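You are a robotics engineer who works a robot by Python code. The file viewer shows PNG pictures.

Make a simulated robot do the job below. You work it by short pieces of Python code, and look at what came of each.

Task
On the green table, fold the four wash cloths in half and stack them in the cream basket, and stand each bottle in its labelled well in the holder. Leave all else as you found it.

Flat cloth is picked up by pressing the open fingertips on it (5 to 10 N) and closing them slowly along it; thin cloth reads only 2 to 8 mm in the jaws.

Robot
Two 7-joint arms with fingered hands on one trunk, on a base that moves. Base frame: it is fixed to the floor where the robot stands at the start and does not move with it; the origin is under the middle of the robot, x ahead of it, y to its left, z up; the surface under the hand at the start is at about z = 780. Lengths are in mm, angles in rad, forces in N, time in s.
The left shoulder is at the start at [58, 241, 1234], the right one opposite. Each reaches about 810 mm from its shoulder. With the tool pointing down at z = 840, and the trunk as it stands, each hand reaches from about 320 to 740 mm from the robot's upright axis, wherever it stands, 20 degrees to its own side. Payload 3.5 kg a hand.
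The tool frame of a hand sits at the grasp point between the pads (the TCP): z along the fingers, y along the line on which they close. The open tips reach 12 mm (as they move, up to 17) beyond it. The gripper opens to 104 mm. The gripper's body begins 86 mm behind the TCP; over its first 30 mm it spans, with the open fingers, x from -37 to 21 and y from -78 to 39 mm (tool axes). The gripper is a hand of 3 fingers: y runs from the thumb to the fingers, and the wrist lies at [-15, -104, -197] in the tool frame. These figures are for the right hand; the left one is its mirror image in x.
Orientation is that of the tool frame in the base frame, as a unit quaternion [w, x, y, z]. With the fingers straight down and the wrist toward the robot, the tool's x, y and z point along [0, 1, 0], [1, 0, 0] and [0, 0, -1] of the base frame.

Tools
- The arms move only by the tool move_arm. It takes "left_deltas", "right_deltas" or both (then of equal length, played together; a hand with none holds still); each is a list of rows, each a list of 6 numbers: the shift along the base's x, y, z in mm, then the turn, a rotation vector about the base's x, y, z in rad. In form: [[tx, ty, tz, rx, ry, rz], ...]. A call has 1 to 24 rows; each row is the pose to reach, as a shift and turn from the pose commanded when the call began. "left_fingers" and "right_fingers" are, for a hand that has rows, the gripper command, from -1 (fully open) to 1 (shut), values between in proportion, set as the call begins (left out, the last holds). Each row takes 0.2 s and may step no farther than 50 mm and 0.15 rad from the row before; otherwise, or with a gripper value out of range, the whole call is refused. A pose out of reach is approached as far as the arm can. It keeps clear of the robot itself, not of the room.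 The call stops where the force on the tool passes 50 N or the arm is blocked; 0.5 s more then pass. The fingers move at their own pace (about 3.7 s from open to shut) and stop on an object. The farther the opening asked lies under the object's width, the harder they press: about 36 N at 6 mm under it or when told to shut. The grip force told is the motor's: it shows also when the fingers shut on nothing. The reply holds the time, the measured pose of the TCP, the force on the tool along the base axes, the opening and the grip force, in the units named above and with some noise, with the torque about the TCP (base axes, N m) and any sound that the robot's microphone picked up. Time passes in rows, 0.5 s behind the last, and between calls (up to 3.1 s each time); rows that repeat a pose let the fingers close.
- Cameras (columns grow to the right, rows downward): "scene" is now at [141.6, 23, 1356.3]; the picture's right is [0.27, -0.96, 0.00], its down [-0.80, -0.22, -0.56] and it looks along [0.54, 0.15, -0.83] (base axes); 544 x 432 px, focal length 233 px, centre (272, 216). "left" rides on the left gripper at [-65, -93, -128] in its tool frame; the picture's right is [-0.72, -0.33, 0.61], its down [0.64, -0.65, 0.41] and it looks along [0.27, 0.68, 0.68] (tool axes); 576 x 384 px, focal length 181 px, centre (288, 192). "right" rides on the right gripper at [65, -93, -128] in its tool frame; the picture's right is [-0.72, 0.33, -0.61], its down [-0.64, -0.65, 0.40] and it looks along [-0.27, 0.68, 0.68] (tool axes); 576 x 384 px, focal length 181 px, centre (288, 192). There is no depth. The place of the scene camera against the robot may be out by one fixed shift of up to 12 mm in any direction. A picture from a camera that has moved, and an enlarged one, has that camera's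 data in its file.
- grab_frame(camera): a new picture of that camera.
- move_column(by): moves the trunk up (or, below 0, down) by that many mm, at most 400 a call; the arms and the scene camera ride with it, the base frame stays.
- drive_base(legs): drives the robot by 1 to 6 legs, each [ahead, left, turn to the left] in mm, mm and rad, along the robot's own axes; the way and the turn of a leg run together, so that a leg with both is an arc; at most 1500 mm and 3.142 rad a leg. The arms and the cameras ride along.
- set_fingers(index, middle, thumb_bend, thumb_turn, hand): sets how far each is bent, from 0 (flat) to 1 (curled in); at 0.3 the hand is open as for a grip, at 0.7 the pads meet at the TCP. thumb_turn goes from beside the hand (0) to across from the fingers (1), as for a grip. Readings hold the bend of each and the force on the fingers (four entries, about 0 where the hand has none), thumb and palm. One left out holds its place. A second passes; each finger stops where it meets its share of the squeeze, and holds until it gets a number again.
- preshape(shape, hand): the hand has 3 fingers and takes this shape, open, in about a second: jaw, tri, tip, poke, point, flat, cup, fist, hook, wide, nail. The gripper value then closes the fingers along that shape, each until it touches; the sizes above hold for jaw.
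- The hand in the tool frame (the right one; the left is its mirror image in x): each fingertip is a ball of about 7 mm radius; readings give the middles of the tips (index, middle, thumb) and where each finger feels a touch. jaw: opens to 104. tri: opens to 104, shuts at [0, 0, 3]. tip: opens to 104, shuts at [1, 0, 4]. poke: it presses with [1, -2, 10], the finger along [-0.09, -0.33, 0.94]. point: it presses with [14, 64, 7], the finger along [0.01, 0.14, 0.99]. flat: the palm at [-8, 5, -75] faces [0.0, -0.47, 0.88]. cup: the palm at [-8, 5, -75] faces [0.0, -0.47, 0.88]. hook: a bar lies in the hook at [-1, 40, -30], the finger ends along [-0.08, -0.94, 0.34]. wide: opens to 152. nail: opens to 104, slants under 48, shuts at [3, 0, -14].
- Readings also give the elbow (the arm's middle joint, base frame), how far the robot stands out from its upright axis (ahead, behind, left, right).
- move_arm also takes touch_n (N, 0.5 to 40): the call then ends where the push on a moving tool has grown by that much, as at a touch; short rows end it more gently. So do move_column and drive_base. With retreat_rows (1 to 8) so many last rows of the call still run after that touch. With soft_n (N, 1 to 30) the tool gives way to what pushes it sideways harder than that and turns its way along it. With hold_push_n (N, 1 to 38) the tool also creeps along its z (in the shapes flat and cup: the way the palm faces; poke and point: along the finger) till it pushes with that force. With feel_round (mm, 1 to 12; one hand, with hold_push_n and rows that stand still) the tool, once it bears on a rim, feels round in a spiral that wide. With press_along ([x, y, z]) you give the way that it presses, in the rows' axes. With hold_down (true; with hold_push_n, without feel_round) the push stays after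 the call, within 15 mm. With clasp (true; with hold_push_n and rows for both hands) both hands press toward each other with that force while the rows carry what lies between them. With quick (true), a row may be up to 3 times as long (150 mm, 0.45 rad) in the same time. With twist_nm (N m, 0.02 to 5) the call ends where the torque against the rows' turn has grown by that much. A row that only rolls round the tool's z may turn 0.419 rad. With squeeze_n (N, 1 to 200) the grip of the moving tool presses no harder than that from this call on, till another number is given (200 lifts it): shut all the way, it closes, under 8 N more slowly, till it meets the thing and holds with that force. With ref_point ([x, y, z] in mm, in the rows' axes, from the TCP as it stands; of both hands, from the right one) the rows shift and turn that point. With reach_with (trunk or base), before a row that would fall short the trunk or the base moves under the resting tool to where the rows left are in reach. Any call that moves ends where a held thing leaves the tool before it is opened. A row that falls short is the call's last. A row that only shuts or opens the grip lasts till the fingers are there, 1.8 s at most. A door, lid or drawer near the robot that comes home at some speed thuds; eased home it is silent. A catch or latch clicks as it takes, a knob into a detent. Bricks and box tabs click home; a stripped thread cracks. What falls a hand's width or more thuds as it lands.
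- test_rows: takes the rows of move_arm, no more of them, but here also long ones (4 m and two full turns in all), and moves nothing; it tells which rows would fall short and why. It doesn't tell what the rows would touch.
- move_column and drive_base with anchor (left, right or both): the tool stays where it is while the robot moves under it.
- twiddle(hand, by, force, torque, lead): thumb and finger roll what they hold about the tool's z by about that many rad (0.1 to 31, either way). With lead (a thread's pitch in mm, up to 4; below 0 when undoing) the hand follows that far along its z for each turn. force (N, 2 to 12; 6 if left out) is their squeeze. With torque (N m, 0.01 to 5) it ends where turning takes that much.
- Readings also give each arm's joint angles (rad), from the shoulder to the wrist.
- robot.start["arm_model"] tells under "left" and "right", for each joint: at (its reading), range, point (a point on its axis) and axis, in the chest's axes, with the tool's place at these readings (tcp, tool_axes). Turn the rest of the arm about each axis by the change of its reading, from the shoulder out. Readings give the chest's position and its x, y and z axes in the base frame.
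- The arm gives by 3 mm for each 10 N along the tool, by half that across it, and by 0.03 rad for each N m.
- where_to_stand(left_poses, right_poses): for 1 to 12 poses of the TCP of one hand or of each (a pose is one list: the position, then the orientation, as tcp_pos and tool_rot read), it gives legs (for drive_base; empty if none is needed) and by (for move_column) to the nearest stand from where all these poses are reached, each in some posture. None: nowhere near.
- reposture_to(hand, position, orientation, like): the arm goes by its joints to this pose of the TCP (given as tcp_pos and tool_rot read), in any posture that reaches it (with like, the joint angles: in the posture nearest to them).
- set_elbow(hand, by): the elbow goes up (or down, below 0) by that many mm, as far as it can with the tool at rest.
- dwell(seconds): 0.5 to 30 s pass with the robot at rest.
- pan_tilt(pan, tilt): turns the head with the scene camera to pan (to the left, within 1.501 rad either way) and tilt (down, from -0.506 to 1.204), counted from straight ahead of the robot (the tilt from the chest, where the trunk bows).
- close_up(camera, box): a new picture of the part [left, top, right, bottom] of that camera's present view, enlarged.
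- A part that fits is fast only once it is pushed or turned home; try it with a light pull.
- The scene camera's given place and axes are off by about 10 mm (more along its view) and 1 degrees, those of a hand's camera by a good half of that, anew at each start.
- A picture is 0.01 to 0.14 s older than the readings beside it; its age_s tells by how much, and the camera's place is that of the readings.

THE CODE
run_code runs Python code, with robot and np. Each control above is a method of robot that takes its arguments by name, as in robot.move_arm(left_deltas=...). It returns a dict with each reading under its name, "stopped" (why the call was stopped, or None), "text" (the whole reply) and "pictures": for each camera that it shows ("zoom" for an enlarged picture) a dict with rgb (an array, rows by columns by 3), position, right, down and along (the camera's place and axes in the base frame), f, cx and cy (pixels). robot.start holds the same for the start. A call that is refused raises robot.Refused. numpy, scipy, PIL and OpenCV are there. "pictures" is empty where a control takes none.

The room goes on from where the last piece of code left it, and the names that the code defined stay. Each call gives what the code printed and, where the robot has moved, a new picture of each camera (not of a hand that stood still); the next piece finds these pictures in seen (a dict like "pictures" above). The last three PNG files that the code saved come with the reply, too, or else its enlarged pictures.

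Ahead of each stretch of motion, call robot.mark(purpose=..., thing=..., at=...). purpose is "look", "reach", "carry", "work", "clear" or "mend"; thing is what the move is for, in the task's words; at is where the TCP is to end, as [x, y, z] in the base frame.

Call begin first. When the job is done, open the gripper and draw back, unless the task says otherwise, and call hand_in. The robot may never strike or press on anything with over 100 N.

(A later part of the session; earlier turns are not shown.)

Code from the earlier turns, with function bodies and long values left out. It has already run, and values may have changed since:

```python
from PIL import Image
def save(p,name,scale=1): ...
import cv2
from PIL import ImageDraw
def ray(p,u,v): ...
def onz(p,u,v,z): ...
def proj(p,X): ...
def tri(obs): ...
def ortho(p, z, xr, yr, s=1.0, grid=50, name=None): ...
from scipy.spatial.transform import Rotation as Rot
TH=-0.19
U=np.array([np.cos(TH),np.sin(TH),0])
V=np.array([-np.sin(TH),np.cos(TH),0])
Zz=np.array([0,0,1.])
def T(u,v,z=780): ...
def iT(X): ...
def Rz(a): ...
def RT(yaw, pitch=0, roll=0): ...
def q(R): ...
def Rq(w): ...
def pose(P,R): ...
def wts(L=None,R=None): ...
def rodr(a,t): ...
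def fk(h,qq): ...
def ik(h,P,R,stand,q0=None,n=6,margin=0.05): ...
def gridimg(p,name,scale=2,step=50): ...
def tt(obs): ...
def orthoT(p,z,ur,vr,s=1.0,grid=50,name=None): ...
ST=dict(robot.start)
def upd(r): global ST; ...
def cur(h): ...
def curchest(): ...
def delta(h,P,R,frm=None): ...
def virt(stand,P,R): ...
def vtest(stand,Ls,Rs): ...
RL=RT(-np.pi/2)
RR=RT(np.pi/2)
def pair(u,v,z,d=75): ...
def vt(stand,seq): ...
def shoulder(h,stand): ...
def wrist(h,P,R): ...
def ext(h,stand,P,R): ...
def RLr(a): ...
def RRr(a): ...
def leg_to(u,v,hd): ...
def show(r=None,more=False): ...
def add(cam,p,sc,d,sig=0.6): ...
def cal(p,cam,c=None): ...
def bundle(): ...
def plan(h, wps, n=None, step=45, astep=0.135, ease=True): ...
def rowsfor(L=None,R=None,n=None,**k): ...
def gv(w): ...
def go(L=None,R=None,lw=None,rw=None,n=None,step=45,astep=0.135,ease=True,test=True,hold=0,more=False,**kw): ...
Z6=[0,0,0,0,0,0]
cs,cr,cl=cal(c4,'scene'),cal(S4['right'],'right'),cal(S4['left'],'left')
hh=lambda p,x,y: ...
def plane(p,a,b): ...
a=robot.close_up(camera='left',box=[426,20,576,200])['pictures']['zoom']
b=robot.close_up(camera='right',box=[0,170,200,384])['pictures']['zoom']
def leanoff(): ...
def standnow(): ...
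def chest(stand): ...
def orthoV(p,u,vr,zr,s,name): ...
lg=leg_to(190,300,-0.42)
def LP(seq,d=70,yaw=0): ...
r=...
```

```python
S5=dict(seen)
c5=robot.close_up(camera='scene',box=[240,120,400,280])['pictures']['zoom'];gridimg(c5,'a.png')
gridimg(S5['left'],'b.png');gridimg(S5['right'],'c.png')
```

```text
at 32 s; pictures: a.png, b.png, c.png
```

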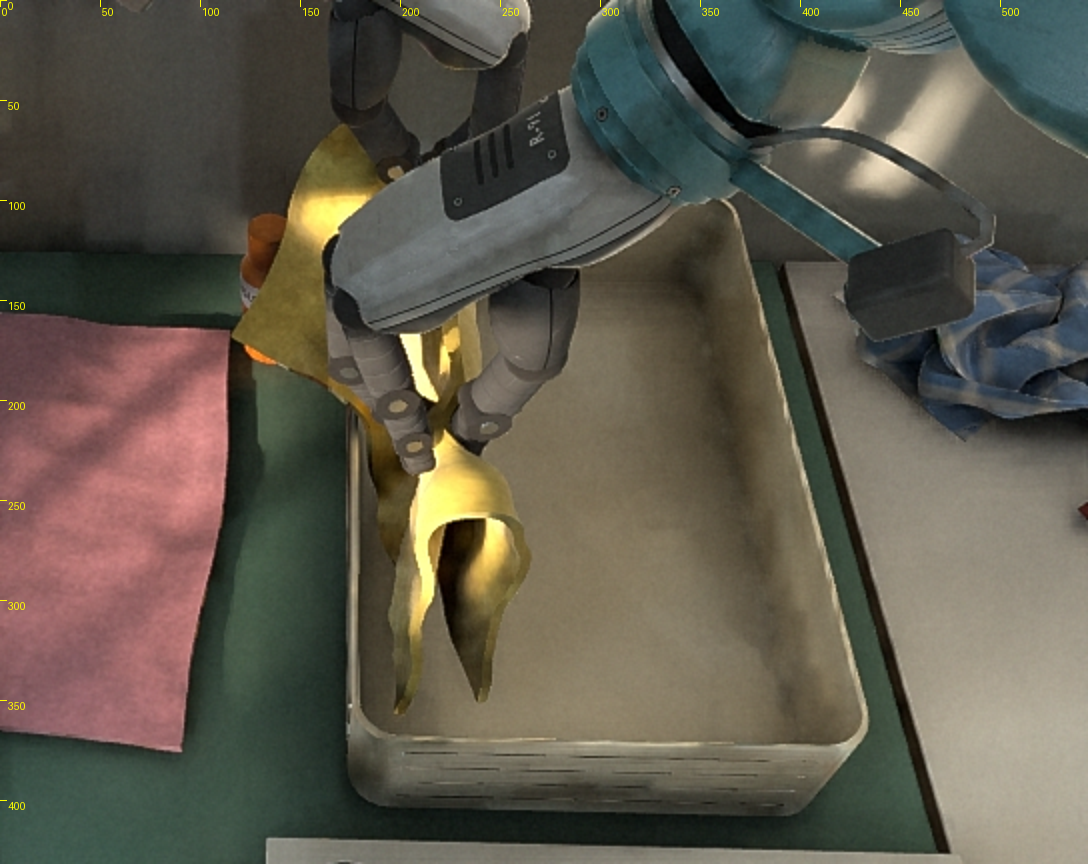

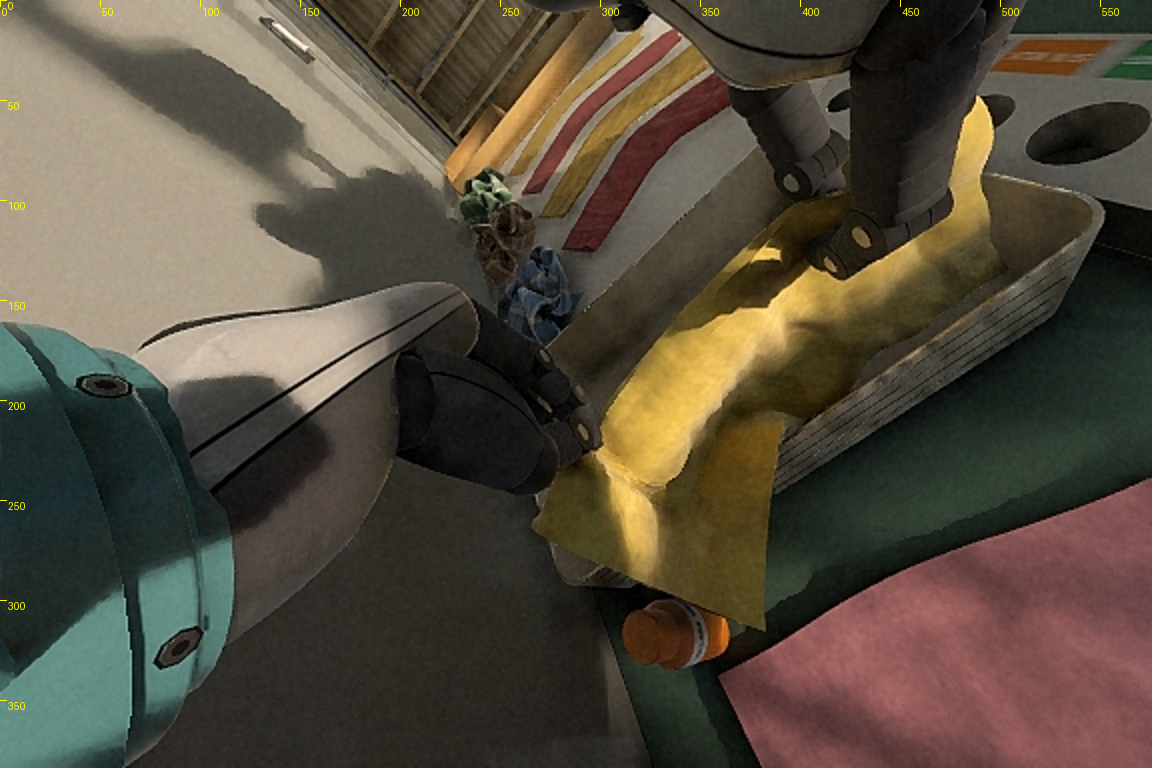

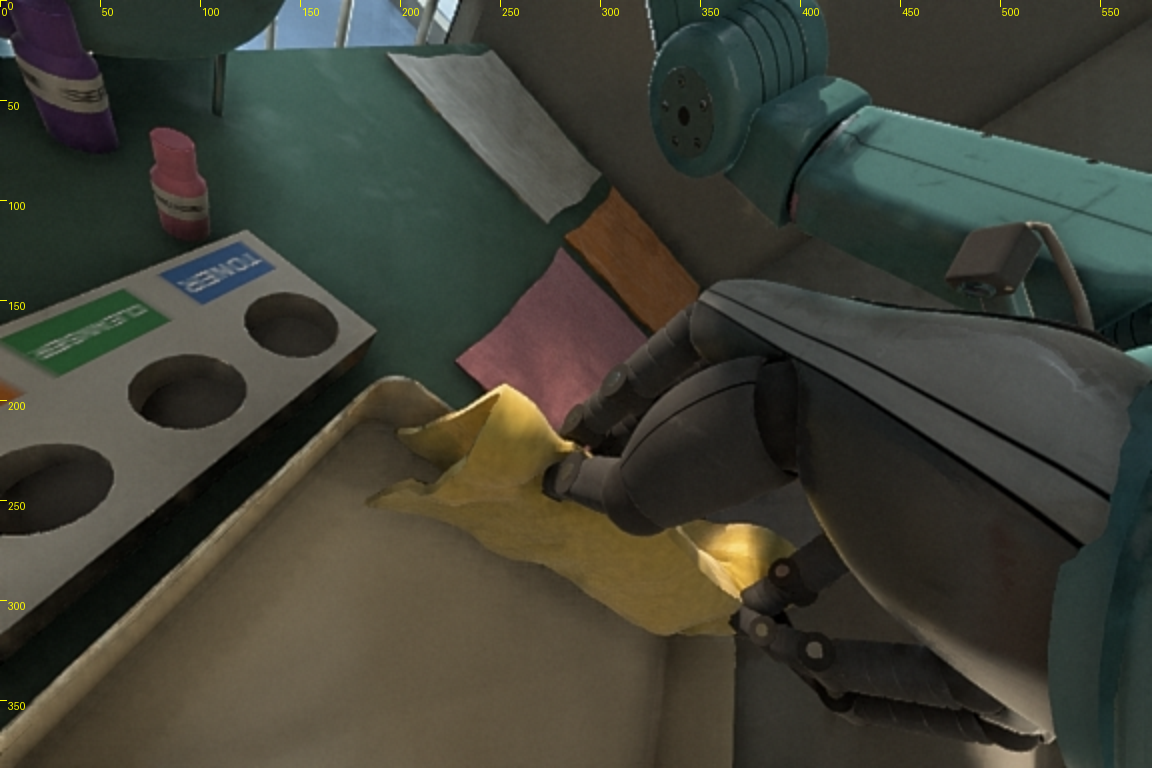

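```python
r=go(**LP([(735,215,895),(735,175,873),(735,140,842),(735,117,809)]),step=14,more=True)
c6=robot.close_up(camera='scene',box=[260,140,410,280])['pictures']['zoom'];gridimg(c6,'a.png')
```

```text
14 rows
stopped: None | t 34.8
left tcp [804.4 117.6 809.3] F [-0.4, 0.4, 0.7] w 0.0 g 35.9 elbow [ 604.  398. 1021.] q [ 1.12  0.12 -0.61  0.76  1.06 -1.19 -0.92]
   tips [[-6.4, 12.9, 5.6], [10.7, -0.3, 1.4], [-5.7, 1.7, -0.4]] ff [0.1, 0.1, 0.0, 0.1, 0.1, 0.0] tq [-0.04, 0.04, 0.02] z [-0. -0. -1.] y [-0. -1.  0.]
right tcp [663.9 117.  809. ] F [0.2, -0.1, 0.5] w 0.0 g 35.8 elbow [ 420.  -68. 1071.] q [ 1.38  0.1  -1.53  0.9   1.95 -1.17 -1.37]
   tips [[6.9, 2.2, 3.6], [-10.7, -0.4, 3.1], [1.1, -12.0, 3.8]] ff [0.1, 0.0, 0.1, 0.0, 0.0, 0.1] tq [-0.02, -0.07, -0.03] z [-0.01  0.   -1.  ] y [-0.01  1.    0.  ]
stand [190.33 299.09  -0.42 -60.7 ] [243.3, 257.9, -0.606] [670.0, 240.0, 330.0, 310.0]
at 35 s; pictures: scene, right, left, a.png
```

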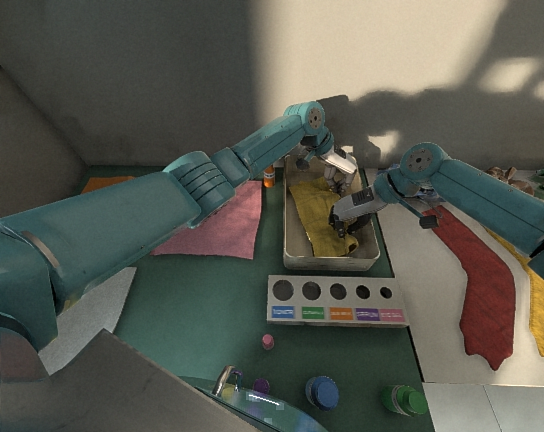

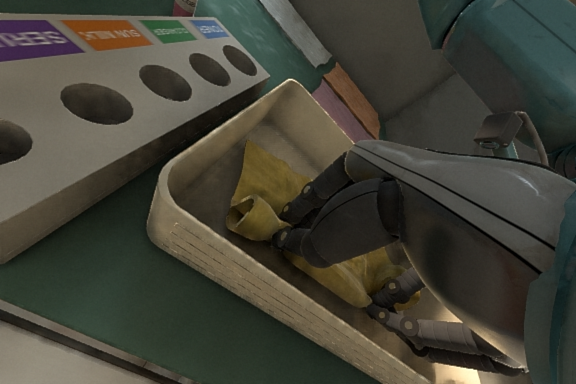

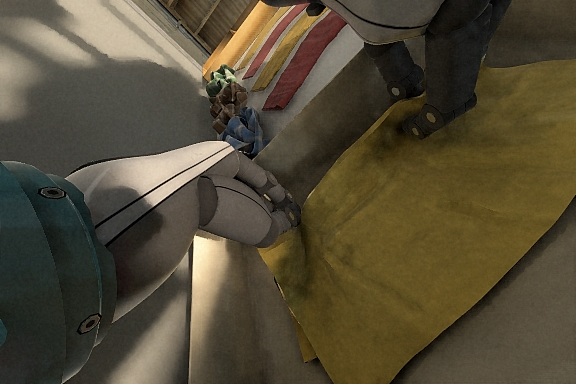

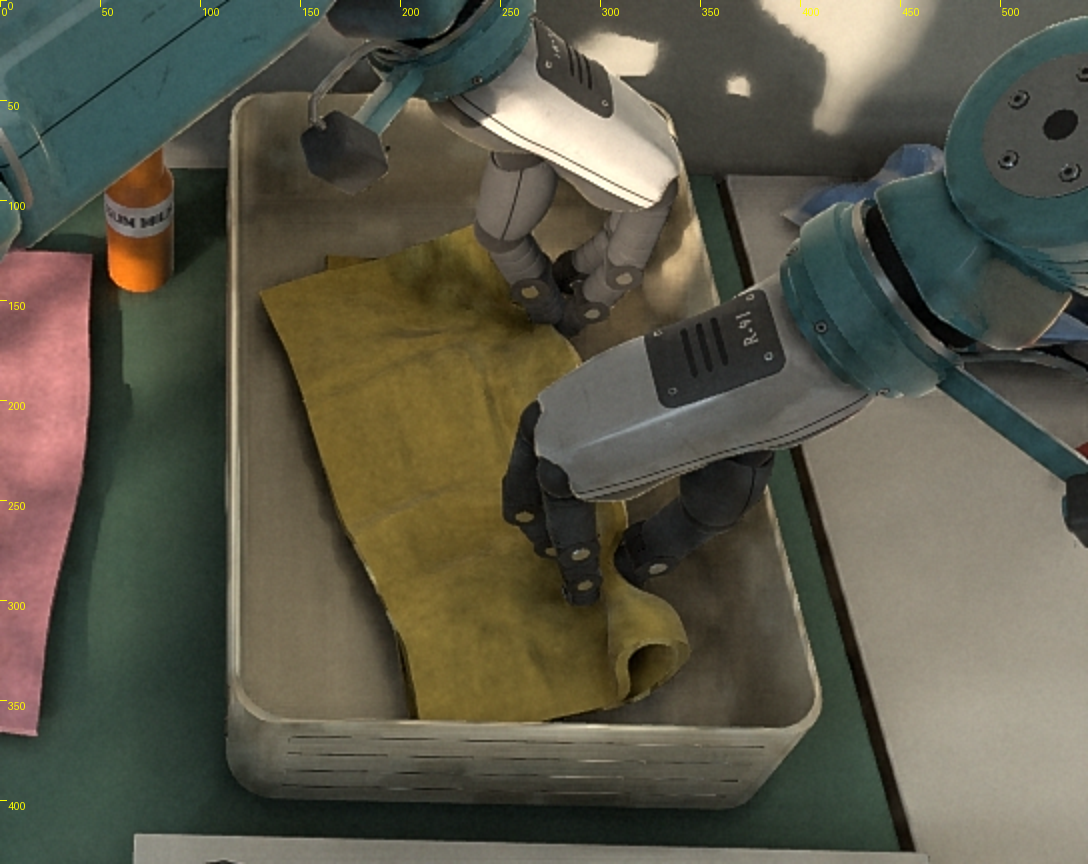

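```python
robot.mark(purpose='clear',thing='yellow wash cloth',at=T(800,170,930).tolist())
def release(seq,w=36,hold=1,step=22,d=70):
    rows=rowsfor(**LP(seq,d=d),step=step)
    for k in rows: rows[k]=[Z6]*hold+rows[k]
    t=robot.test_rows(**rows)
    if 'fall short' in t['text']: print('NOT MOVED',t['text'][:600]);return
    r=upd(robot.move_arm(**rows,left_fingers=gv(w),right_fingers=gv(w)));show(r,True);return r
r=release([(735,119,850),(733,140,900),(730,220,935)])
c7=robot.close_up(camera='scene',box=[260,140,410,280])['pictures']['zoom'];gridimg(c7,'a.png')
```

```text
stopped: None | t 38.1
left tcp [800.4 220.  934.2] F [-0.5, -0.8, -0.3] w 37.4 g 0.1 elbow [ 621.  495. 1024.] q [ 1.08  0.43 -0.49  1.35  1.17 -1.55 -0.68]
   tips [[-5.5, 24.8, 3.6], [11.6, 25.3, 4.0], [-0.1, -26.0, 2.8]] ff [0.0, 0.0, 0.1, 0.1, 0.1, 0.0] tq [0.09, -0.06, 0.03] z [ 0. -0. -1.] y [ 0. -1.  0.]
right tcp [660.6 219.8 935.5] F [-0.3, -0.3, 0.3] w 37.6 g 0.0 elbow [ 446.  -46. 1137.] q [ 1.6  -0.   -1.52  1.13  1.95 -1.16 -0.96]
   tips [[5.8, 25.2, 3.4], [-11.6, 25.4, 3.6], [-0.7, -26.6, 3.0]] ff [0.0, 0.0, 0.0, 0.0, 0.1, 0.0] tq [0.01, -0.07, -0.01] z [ 0. -0. -1.] y [ 0.01  1.   -0.  ]
stand [190.3  299.05  -0.42 -60.4 ] [243.3, 257.9, -0.606] [630.0, 240.0, 430.0, 290.0]
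at 38 s; pictures: scene, right, left, a.png
```

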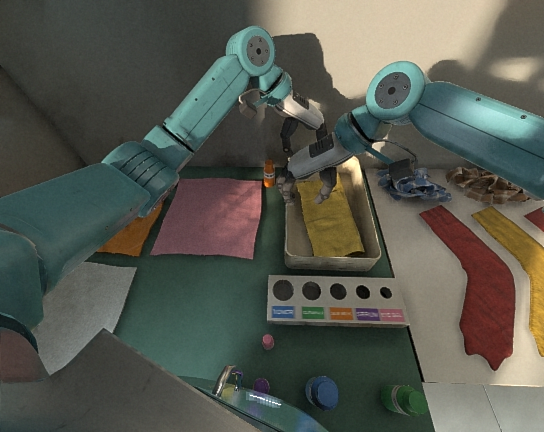

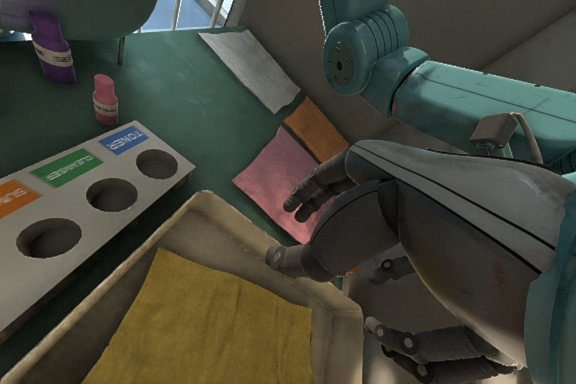

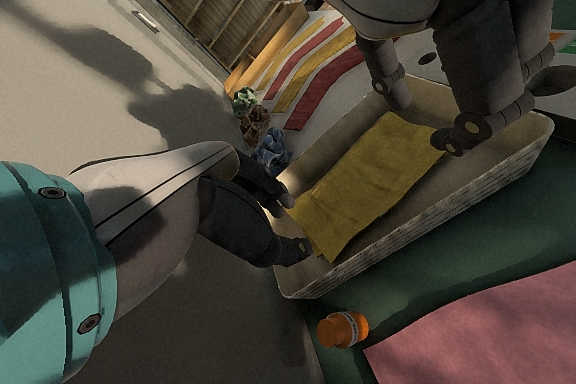

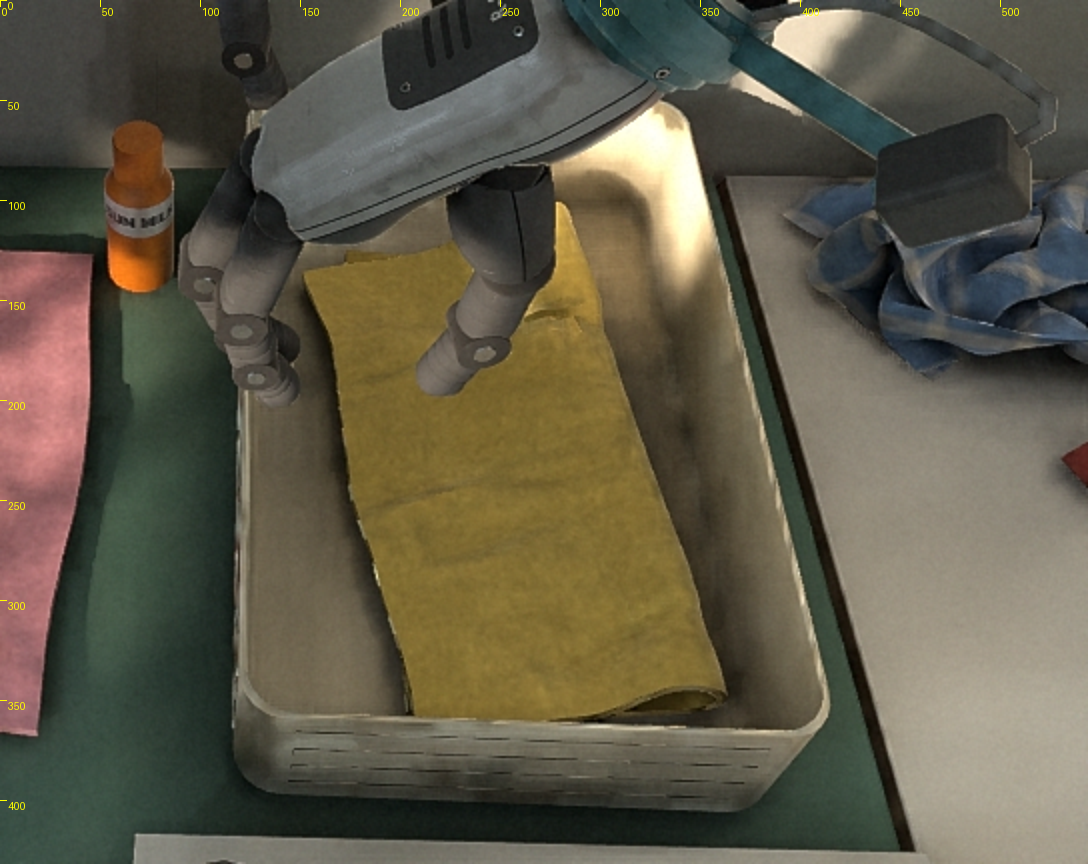

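```python
S6=dict(seen)
c8=robot.close_up(camera='scene',box=[135,160,285,275])['pictures']['zoom']
A=orthoT(cal(c7,'scene'),850,(540,930),(20,330),2);B=orthoT(cal(c7,'scene'),792,(540,930),(20,330),2)
I=Image.new('RGB',(A.width*2,A.height));I.paste(A,(0,0));I.paste(B,(A.width,0));I.save('a.png')
orthoT(cal(c8,'scene'),785,(570,900),(280,620),2.5,name='b.png')
A=orthoT(cal(S6['left'],'left'),792,(540,930),(20,450),1.5);B=orthoT(cal(S6['right'],'right'),790,(540,930),(20,620),1.5)
I=Image.new('RGB',(A.width+B.width,A.height));I.paste(A,(0,0));I.paste(B,(A.width,0));I.save('c.png')
```

```text
at 38 s; pictures: a.png, b.png, c.png
```

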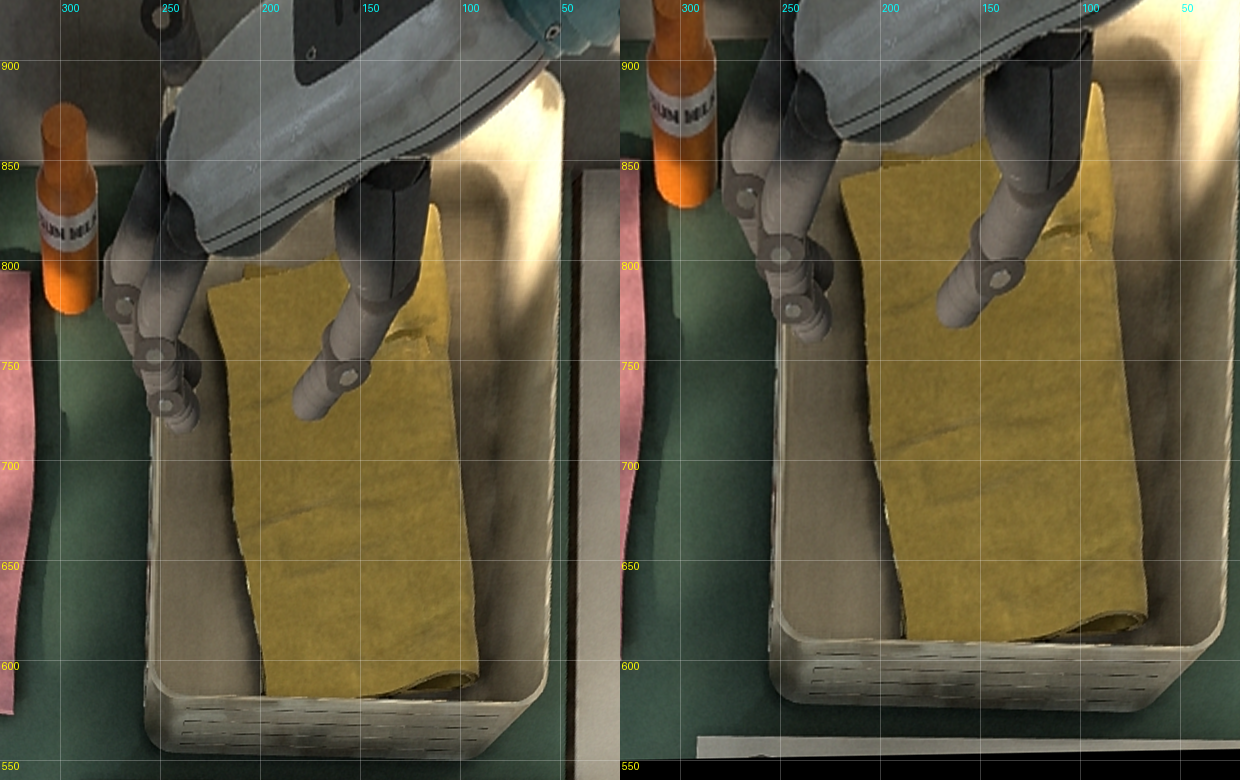

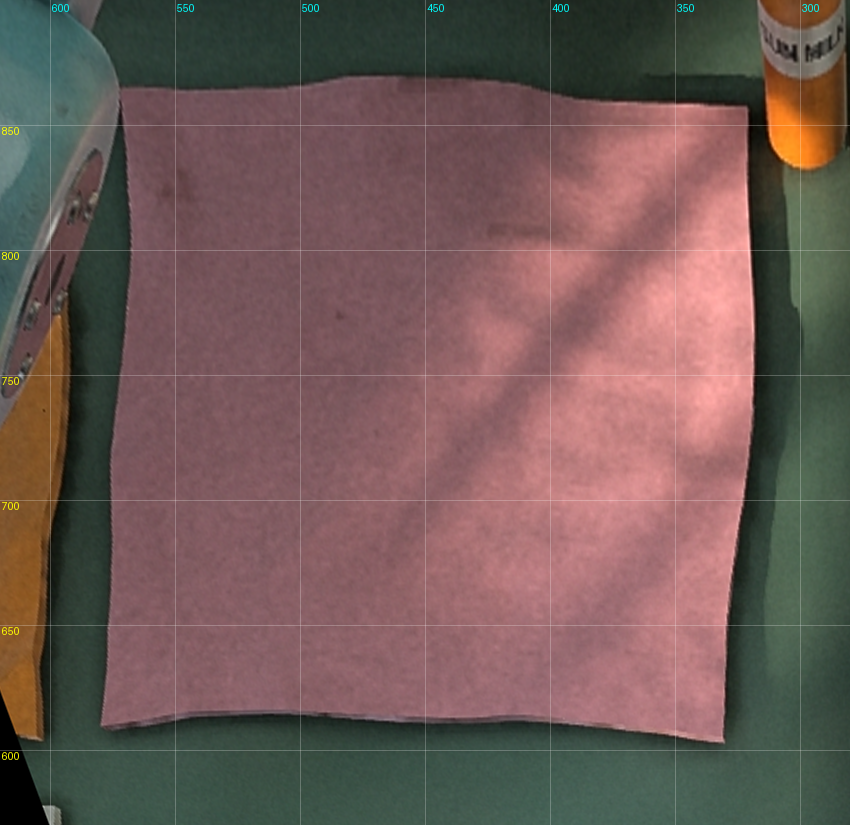

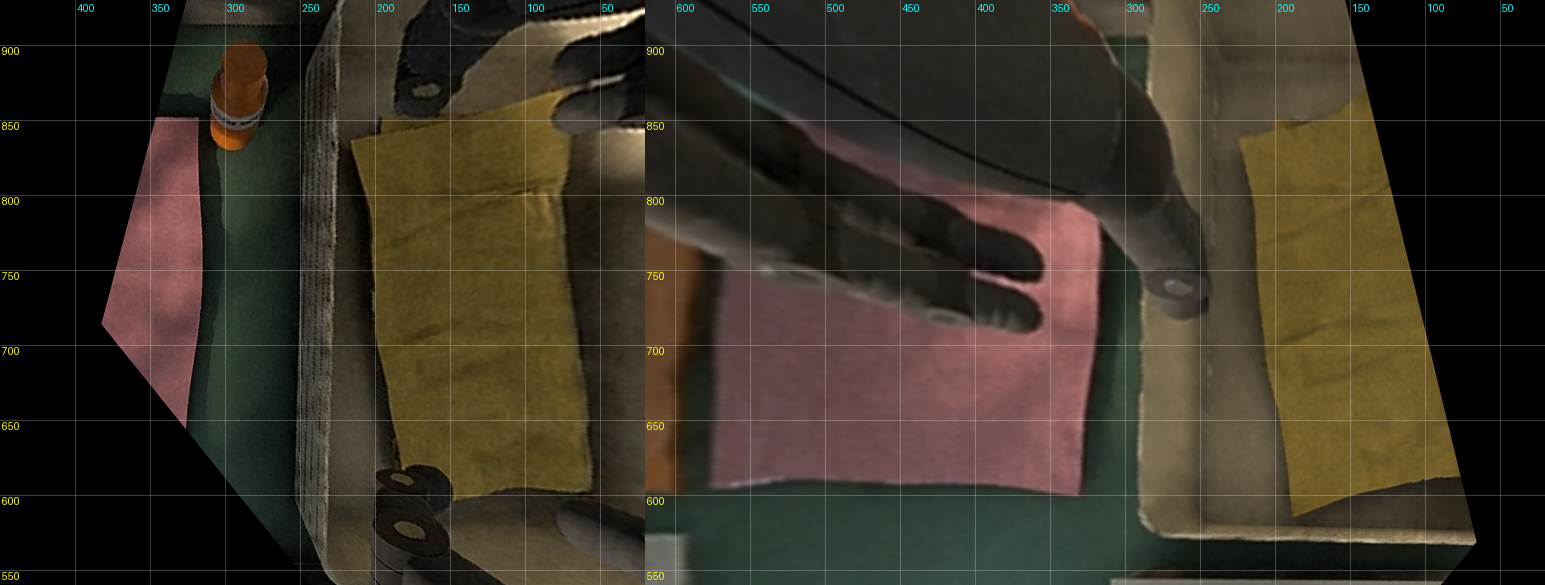

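```python
PIT=0.02
def HL(yaw): return RT(-np.pi/2+yaw,PIT)
def HR(yaw): return RT(np.pi/2+yaw,PIT)
robot.mark(purpose='reach',thing='pink wash cloth',at=T(802,445,794).tolist())
K=(195,365,-0.2)
print(ext('left',K,T(802,445,793),RL),ext('right',K,T(662,453,793),RR))
r=upd(robot.drive_base(legs=[leg_to(*K)]));show(r)
yw=-0.045
r=go(L=[(T(802,440,870),HL(yw)),(T(802,445.5,815),HL(yw))],R=[(T(662,448,870),HR(yw)),(T(662,453,815),HR(yw))],lw=56,rw=56,step=25,more=True)
```

```text
535 545
stopped: None | t 39.6
left tcp [807.  422.1 934.4] F [0.3, 0.2, -0.3] w 37.4 g 0.0 elbow [ 571.  651. 1025.] q [ 1.08  0.43 -0.49  1.35  1.17 -1.55 -0.67]
right tcp [670.7 391.7 935.7] F [-0.4, 0.1, 0.0] w 37.6 g 0.0 elbow [ 519.   86. 1137.] q [ 1.6  -0.   -1.51  1.13  1.95 -1.16 -0.96]
stand [194.57 365.73  -0.2  -60.3 ] [263.7, 324.4, -0.388] [630.0, 240.0, 430.0, 290.0]
7 rows
stopped: None | t 41.4
left tcp [802.2 445.4 814.7] F [0.1, 0.0, 0.1] w 54.5 g 0.1 elbow [ 558.  643. 1000.] q [ 0.98  0.39 -0.51  1.03  1.26 -1.46 -1.23]
   tips [[-6.2, 35.3, 4.2], [11.1, 34.9, 4.2], [-0.1, -35.0, 2.9]] ff [0.0, 0.1, 0.0, 0.1, 0.0, 0.0] tq [0.01, 0.03, 0.02] z [ 0.   -0.02 -1.  ] y [-0.05 -1.    0.02]
right tcp [661.5 452.7 814.7] F [-0.1, -0.2, 0.4] w 54.2 g 0.1 elbow [ 505.  127. 1070.] q [ 1.38 -0.13 -1.64  1.04  1.71 -0.83 -0.72]
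   tips [[6.0, 35.2, 3.9], [-11.3, 34.7, 3.3], [0.0, -35.9, 2.7]] ff [0.0, 0.0, 0.0, 0.1, 0.0, 0.1] tq [-0.03, -0.04, -0.01] z [-0.    0.02 -1.  ] y [0.04 1.   0.02]
stand [194.58 365.62  -0.2  -60.3 ] [263.7, 324.6, -0.388] [630.0, 240.0, 410.0, 300.0]
at 41 s; pictures: scene, right, left
```

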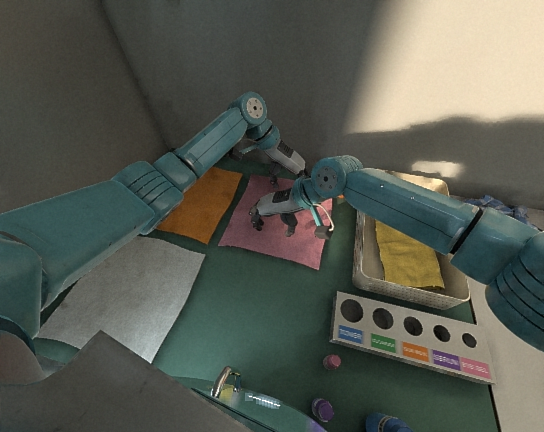

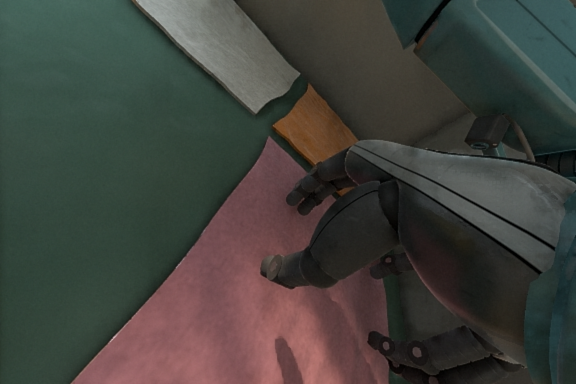

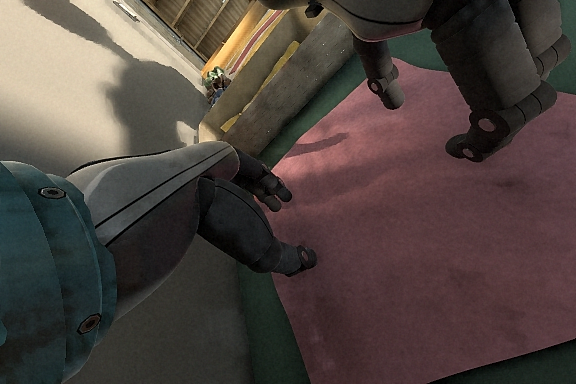

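```python
S7=dict(seen)
def side(ims,name):
    I=Image.new('RGB',(sum(i.width for i in ims),max(i.height for i in ims)));x=0
    for i in ims: I.paste(i,(x,0));x+=i.width
    I.save(name)
side([orthoT(cal(S7[c],c),785,(570,900),(290,610),1.6) for c in('left','right','scene')],'a.png')
```

```text
at 41 s; pictures: a.png
```

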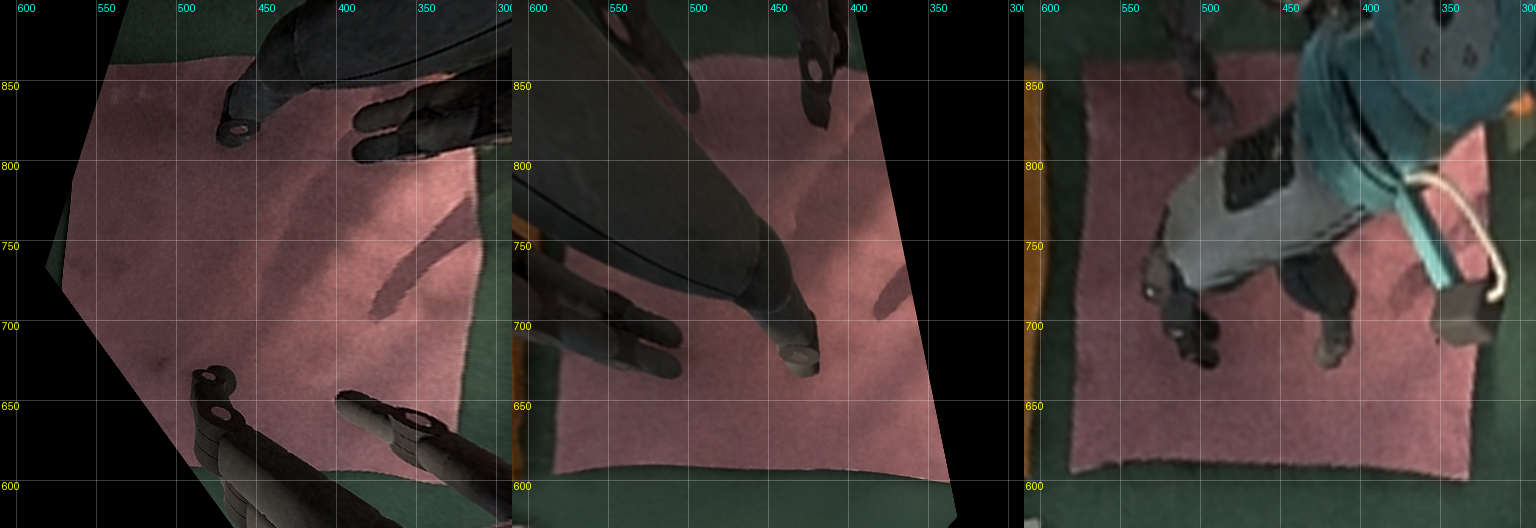

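```python
robot.mark(purpose='work',thing='pink wash cloth',at=T(802,445,935).tolist())
def pinch(PL,PR,yw,z=792.5):
    rows=rowsfor(L=[(T(*PL,z),HL(yw))],R=[(T(*PR,z),HR(yw))],step=9)
    r=upd(robot.move_arm(**rows));show(r,True)
    if r['stopped'] or min(ST['left_ft_force'][2],ST['right_ft_force'][2])<3: print('weak press');return False
    r=upd(robot.move_arm(left_deltas=[Z6]*3,right_deltas=[Z6]*3,left_fingers=1,right_fingers=1,hold_push_n=7));show(r,True)
    return True
ok=pinch((802,445.5),(662,453),yw)
a=robot.close_up(camera='left',box=[200,40,520,300]);b=robot.close_up(camera='right',box=[160,120,440,380])
```

```text
stopped: None | t 42.5
left tcp [801.7 445.3 795.1] F [0.9, 0.0, 4.5] w 54.8 g 0.0 elbow [556. 637. 996.] q [ 0.97  0.38 -0.52  0.96  1.25 -1.42 -1.28]
   tips [[-6.2, 35.3, 4.2], [11.1, 34.9, 4.2], [-0.1, -35.0, 2.9]] ff [0.0, 0.0, 0.0, 0.0, 0.0, 0.1] tq [0.16, 0.02, -0.06] z [-0.   -0.02 -1.  ] y [-0.05 -1.    0.02]
right tcp [662.2 453.5 794.5] F [-1.1, -0.5, 4.7] w 54.5 g 0.1 elbow [ 500.  137. 1059.] q [ 1.33 -0.16 -1.64  0.97  1.7  -0.82 -0.77]
   tips [[6.3, 34.1, 3.1], [-11.3, 34.7, 3.3], [0.0, -35.9, 2.7]] ff [0.1, 0.0, 0.1, 0.0, 0.1, 0.1] tq [-0.08, -0.07, -0.05] z [ 0.    0.01 -1.  ] y [0.04 1.   0.01]
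stand [194.15 365.57  -0.2  -60.2 ] [263.7, 324.6, -0.388] [620.0, 240.0, 410.0, 300.0]
stopped: None | t 46.6
left tcp [801.6 444.4 794. ] F [-2.1, 0.6, 8.2] w 0.0 g 35.8 elbow [556. 636. 996.] q [ 0.98  0.37 -0.52  0.96  1.25 -1.42 -1.28]
   tips [[-5.9, -3.5, 1.1], [10.8, -1.5, 3.2], [0.5, -17.8, 1.7]] ff [0.1, 0.1, 0.0, 0.0, 0.1, 0.0] tq [0.06, 0.02, 0.04] z [-0.   -0.02 -1.  ] y [-0.04 -1.    0.02]
right tcp [663.  454.8 793.7] F [2.0, 0.3, 8.2] w 0.0 g 35.7 elbow [ 500.  139. 1058.] q [ 1.33 -0.17 -1.64  0.96  1.7  -0.82 -0.78]
   tips [[5.7, -2.9, 2.3], [-10.4, -3.0, 2.0], [1.0, -18.7, 1.7]] ff [0.0, 0.1, 0.1, 0.1, 0.0, 0.0] tq [-0.02, -0.09, -0.05] z [ 0.01  0.02 -1.  ] y [0.04 1.   0.02]
stand [193.79 365.44  -0.2  -60.2 ] [263.7, 324.6, -0.386] [620.0, 240.0, 410.0, 300.0]
at 47 s; pictures: scene, right, left, 173_zoom.png, 174_zoom.png
```

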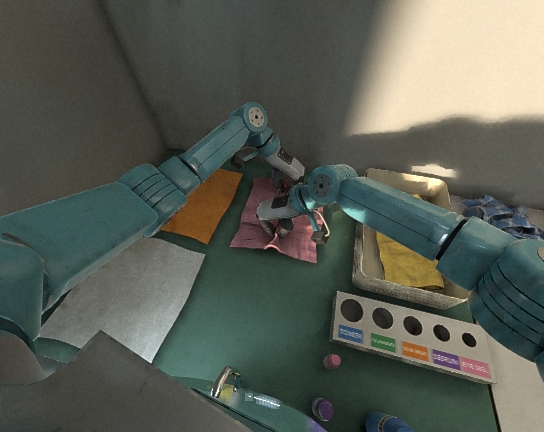

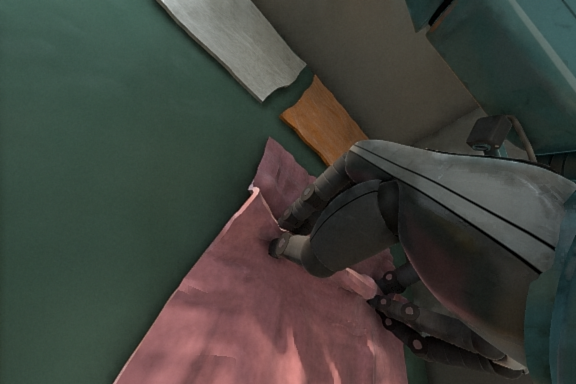

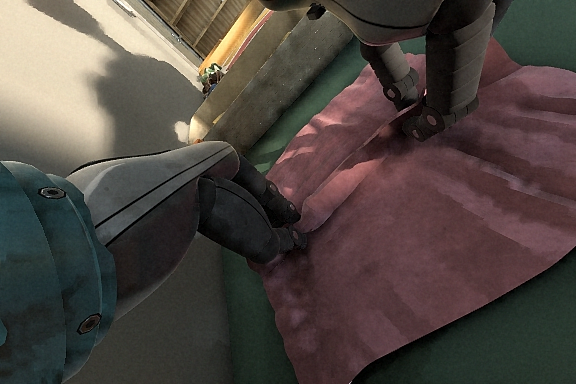

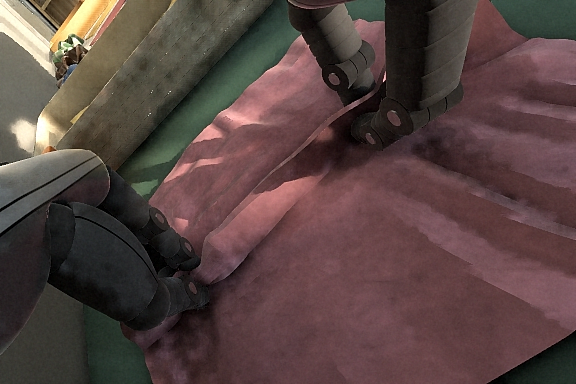

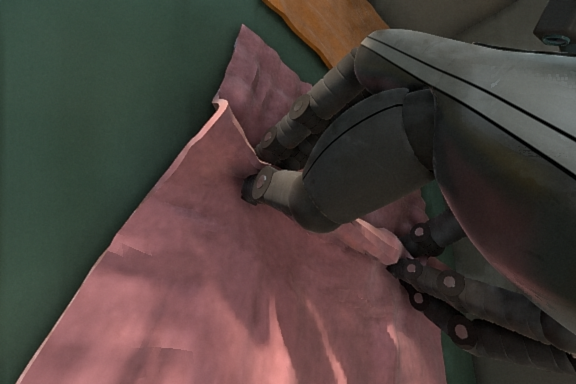

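```python
def poff(h):
    t=np.array(ST[h+'_fingertips']);f=t[np.argmin(np.linalg.norm(t[:2]-t[2],axis=1))]
    return (f[1]+t[2][1])/2
def LP2(seq,d=70,yaw=0):
    ax=Rz(yaw)@U;Rl,Rr=HL(yaw),HR(yaw);ol,orr=poff('left'),poff('right')
    return dict(L=[(T(u,v,z)+d*ax-Rl[:,1]*ol,Rl) for u,v,z in seq],R=[(T(u,v,z)-d*ax-Rr[:,1]*orr,Rr) for u,v,z in seq])
print(poff('left'),poff('right'))
r=go(**LP2([(732,450,860),(725,450,1000)],d=69.5,yaw=0.03),step=20,more=True)
c9=robot.close_up(camera='scene',box=[180,120,380,280])['pictures']['zoom']
```

```text
-10.65 -10.799999999999999
12 rows
stopped: None | t 49.6
left tcp [794.7 442.7 996.9] F [-0.4, -0.2, -0.7] w 0.0 g 36.3 elbow [ 586.  656. 1056.] q [ 1.2   0.46 -0.44  1.32  1.32 -1.74 -0.8 ]
   tips [[-5.9, -3.5, 1.1], [10.8, -1.5, 3.2], [0.5, -17.8, 1.7]] ff [0.1, 0.1, 0.0, 0.0, 0.0, 0.0] tq [-0.03, 0.05, -0.03] z [-0.   -0.02 -1.  ] y [ 0.03 -1.    0.02]
right tcp [655.  457.3 995.7] F [0.0, 0.0, -1.1] w 0.0 g 35.9 elbow [ 523.  114. 1171.] q [ 1.71 -0.1  -1.49  1.2   1.88 -1.07 -0.57]
   tips [[6.8, -3.0, 2.1], [-10.4, -3.0, 2.0], [1.2, -17.6, 3.3]] ff [0.0, 0.0, 0.1, 0.1, 0.0, 0.0] tq [0.07, -0.08, -0.07] z [-0.    0.02 -1.  ] y [-0.03  1.    0.02]
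stand [194.71 365.67  -0.2  -60.3 ] [263.7, 324.6, -0.388] [620.0, 240.0, 430.0, 300.0]
at 50 s; pictures: scene, right, left, 178_zoom.png
```

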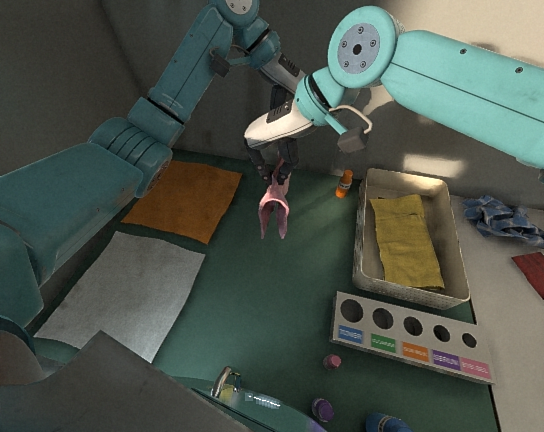

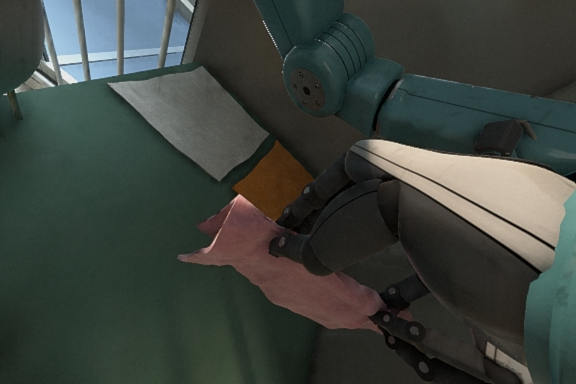

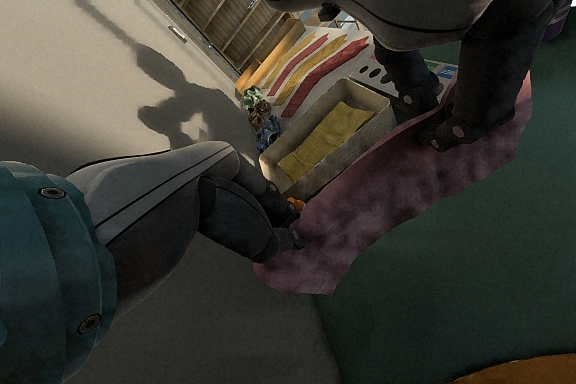

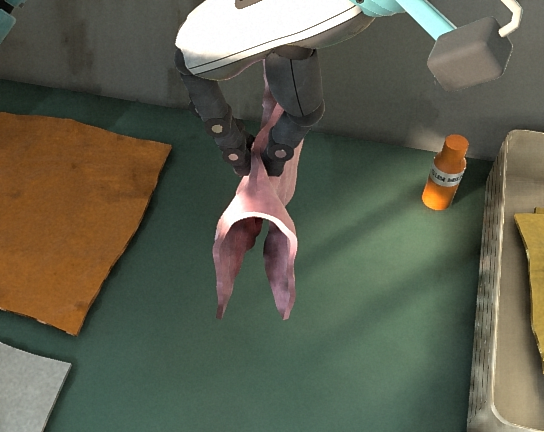

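```python
S8=dict(seen)
print(tt([(cal(c9,'scene'),286,319),(cal(S8['right'],'right'),178,258)]),tt([(cal(c9,'scene'),219,319),(cal(S8['right'],'right'),198,228)]))
P=(190,298,-0.42)
robot.mark(purpose='carry',thing='pink wash cloth',at=T(805,122,818).tolist())
r=upd(robot.drive_base(legs=[leg_to(*P)]));show(r)
def lay(dz,vend=127,yaw=0.07,u=737):
    return go(**LP2([(u,228,965),(u,220,915+dz),(u,205,890+dz),(u,175,872+dz),(u,146,842+dz),(u,vend,809+dz)],d=69.5,yaw=yaw),step=16,more=True)
if r['stopped'] is None: r=lay(9)
c10=robot.close_up(camera='scene',box=[260,140,410,280])['pictures']['zoom'];gridimg(c10,'a.png')
```

```text
(array([603., 416., 892.]), [0.9, 0.9]) (array([600., 464., 874.]), [2.8, 2.8])
stopped: None | t 52.5
left tcp [791.1 238.9 996.5] F [-0.5, -0.2, -0.1] w 0.0 g 36.1 elbow [ 635.  494. 1056.] q [ 1.2   0.46 -0.44  1.32  1.32 -1.74 -0.8 ]
right tcp [657.6 284.4 995.8] F [0.4, 0.1, -0.4] w 0.0 g 36.4 elbow [ 453.  -21. 1171.] q [ 1.71 -0.1  -1.49  1.21  1.87 -1.07 -0.57]
stand [189.05 297.77  -0.42 -60.3 ] [243.6, 258.9, -0.615] [620.0, 240.0, 430.0, 300.0]
18 rows
stopped: None | t 57.0
left tcp [807.2 121.4 818.3] F [-1.3, -0.5, 1.1] w 0.0 g 36.3 elbow [ 600.  411. 1010.] q [ 1.07  0.16 -0.58  0.89  1.01 -1.19 -0.82]
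   tips [[-5.9, -3.5, 1.1], [10.8, -1.5, 3.2], [0.5, -17.8, 1.7]] ff [0.0, 0.0, 0.0, 0.0, 0.1, 0.0] tq [0.07, -0.04, 0.05] z [ 0.01 -0.02 -1.  ] y [ 0.07 -1.    0.02]
right tcp [666.9 132.2 818.2] F [0.4, -0.4, 0.4] w 0.0 g 35.7 elbow [ 427.  -50. 1074.] q [ 1.39  0.03 -1.51  0.82  1.96 -1.23 -1.44]
   tips [[6.8, -3.0, 2.1], [-10.4, -3.0, 2.0], [0.9, -17.7, 2.7]] ff [0.0, 0.0, 0.0, 0.0, 0.0, 0.0] tq [0.04, -0.1, -0.02] z [-0.    0.02 -1.  ] y [-0.07  1.    0.02]
stand [189.08 297.95  -0.42 -60.2 ] [243.5, 258.6, -0.615] [680.0, 240.0, 340.0, 300.0]
at 57 s; pictures: scene, right, left, a.png
```

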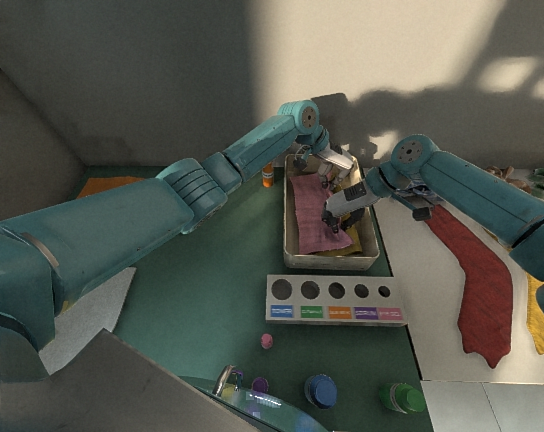

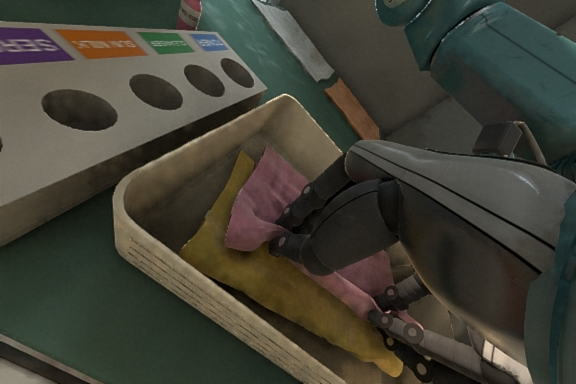

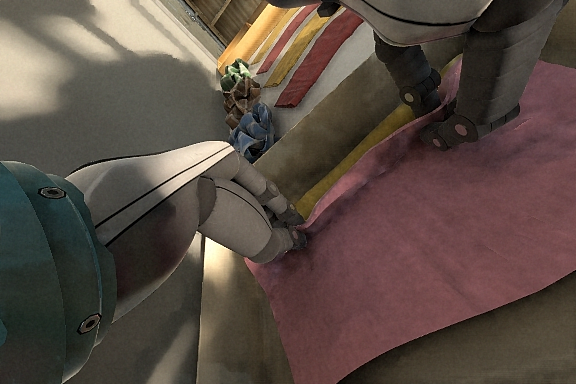

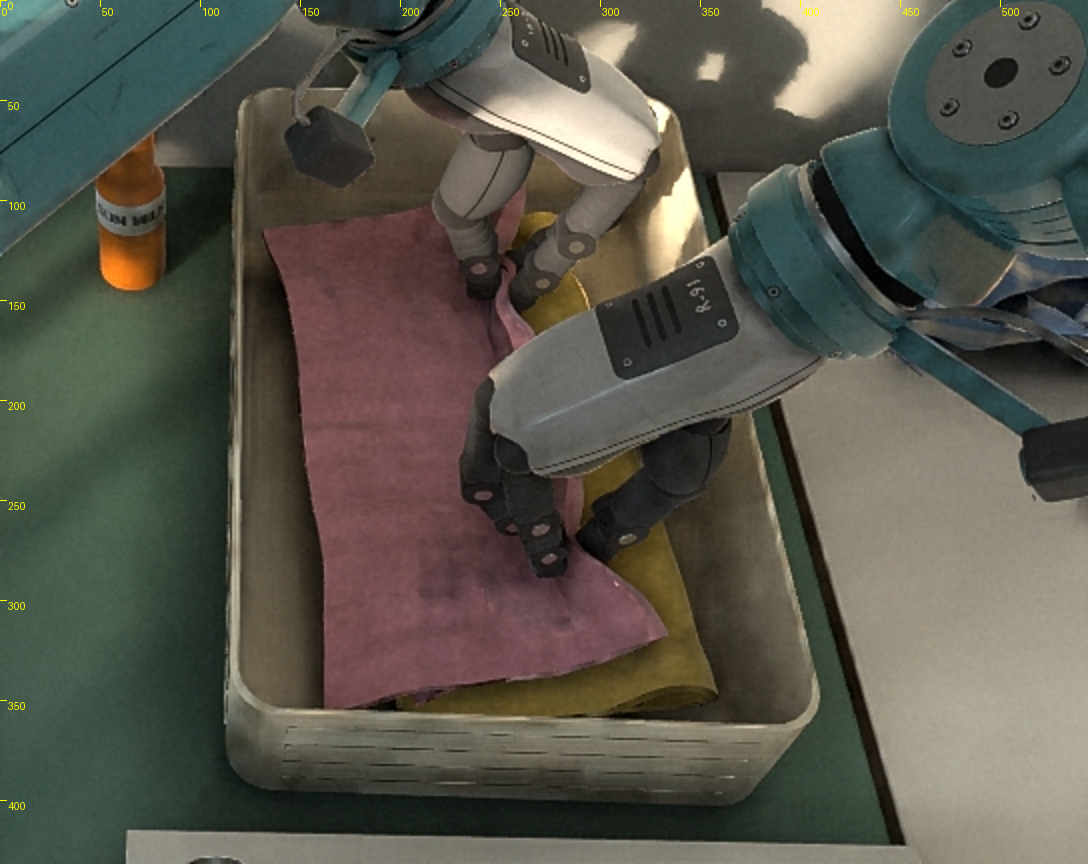

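```python
a=robot.close_up(camera='right',box=[170,130,330,270])['pictures']['zoom'];gridimg(a,'a.png')
b=robot.close_up(camera='scene',box=[290,225,370,275])['pictures']['zoom'];gridimg(b,'b.png')
c=robot.close_up(camera='left',box=[220,190,500,384])['pictures']['zoom'];gridimg(c,'c.png')
```

```text
at 57 s; pictures: a.png, b.png, c.png
```

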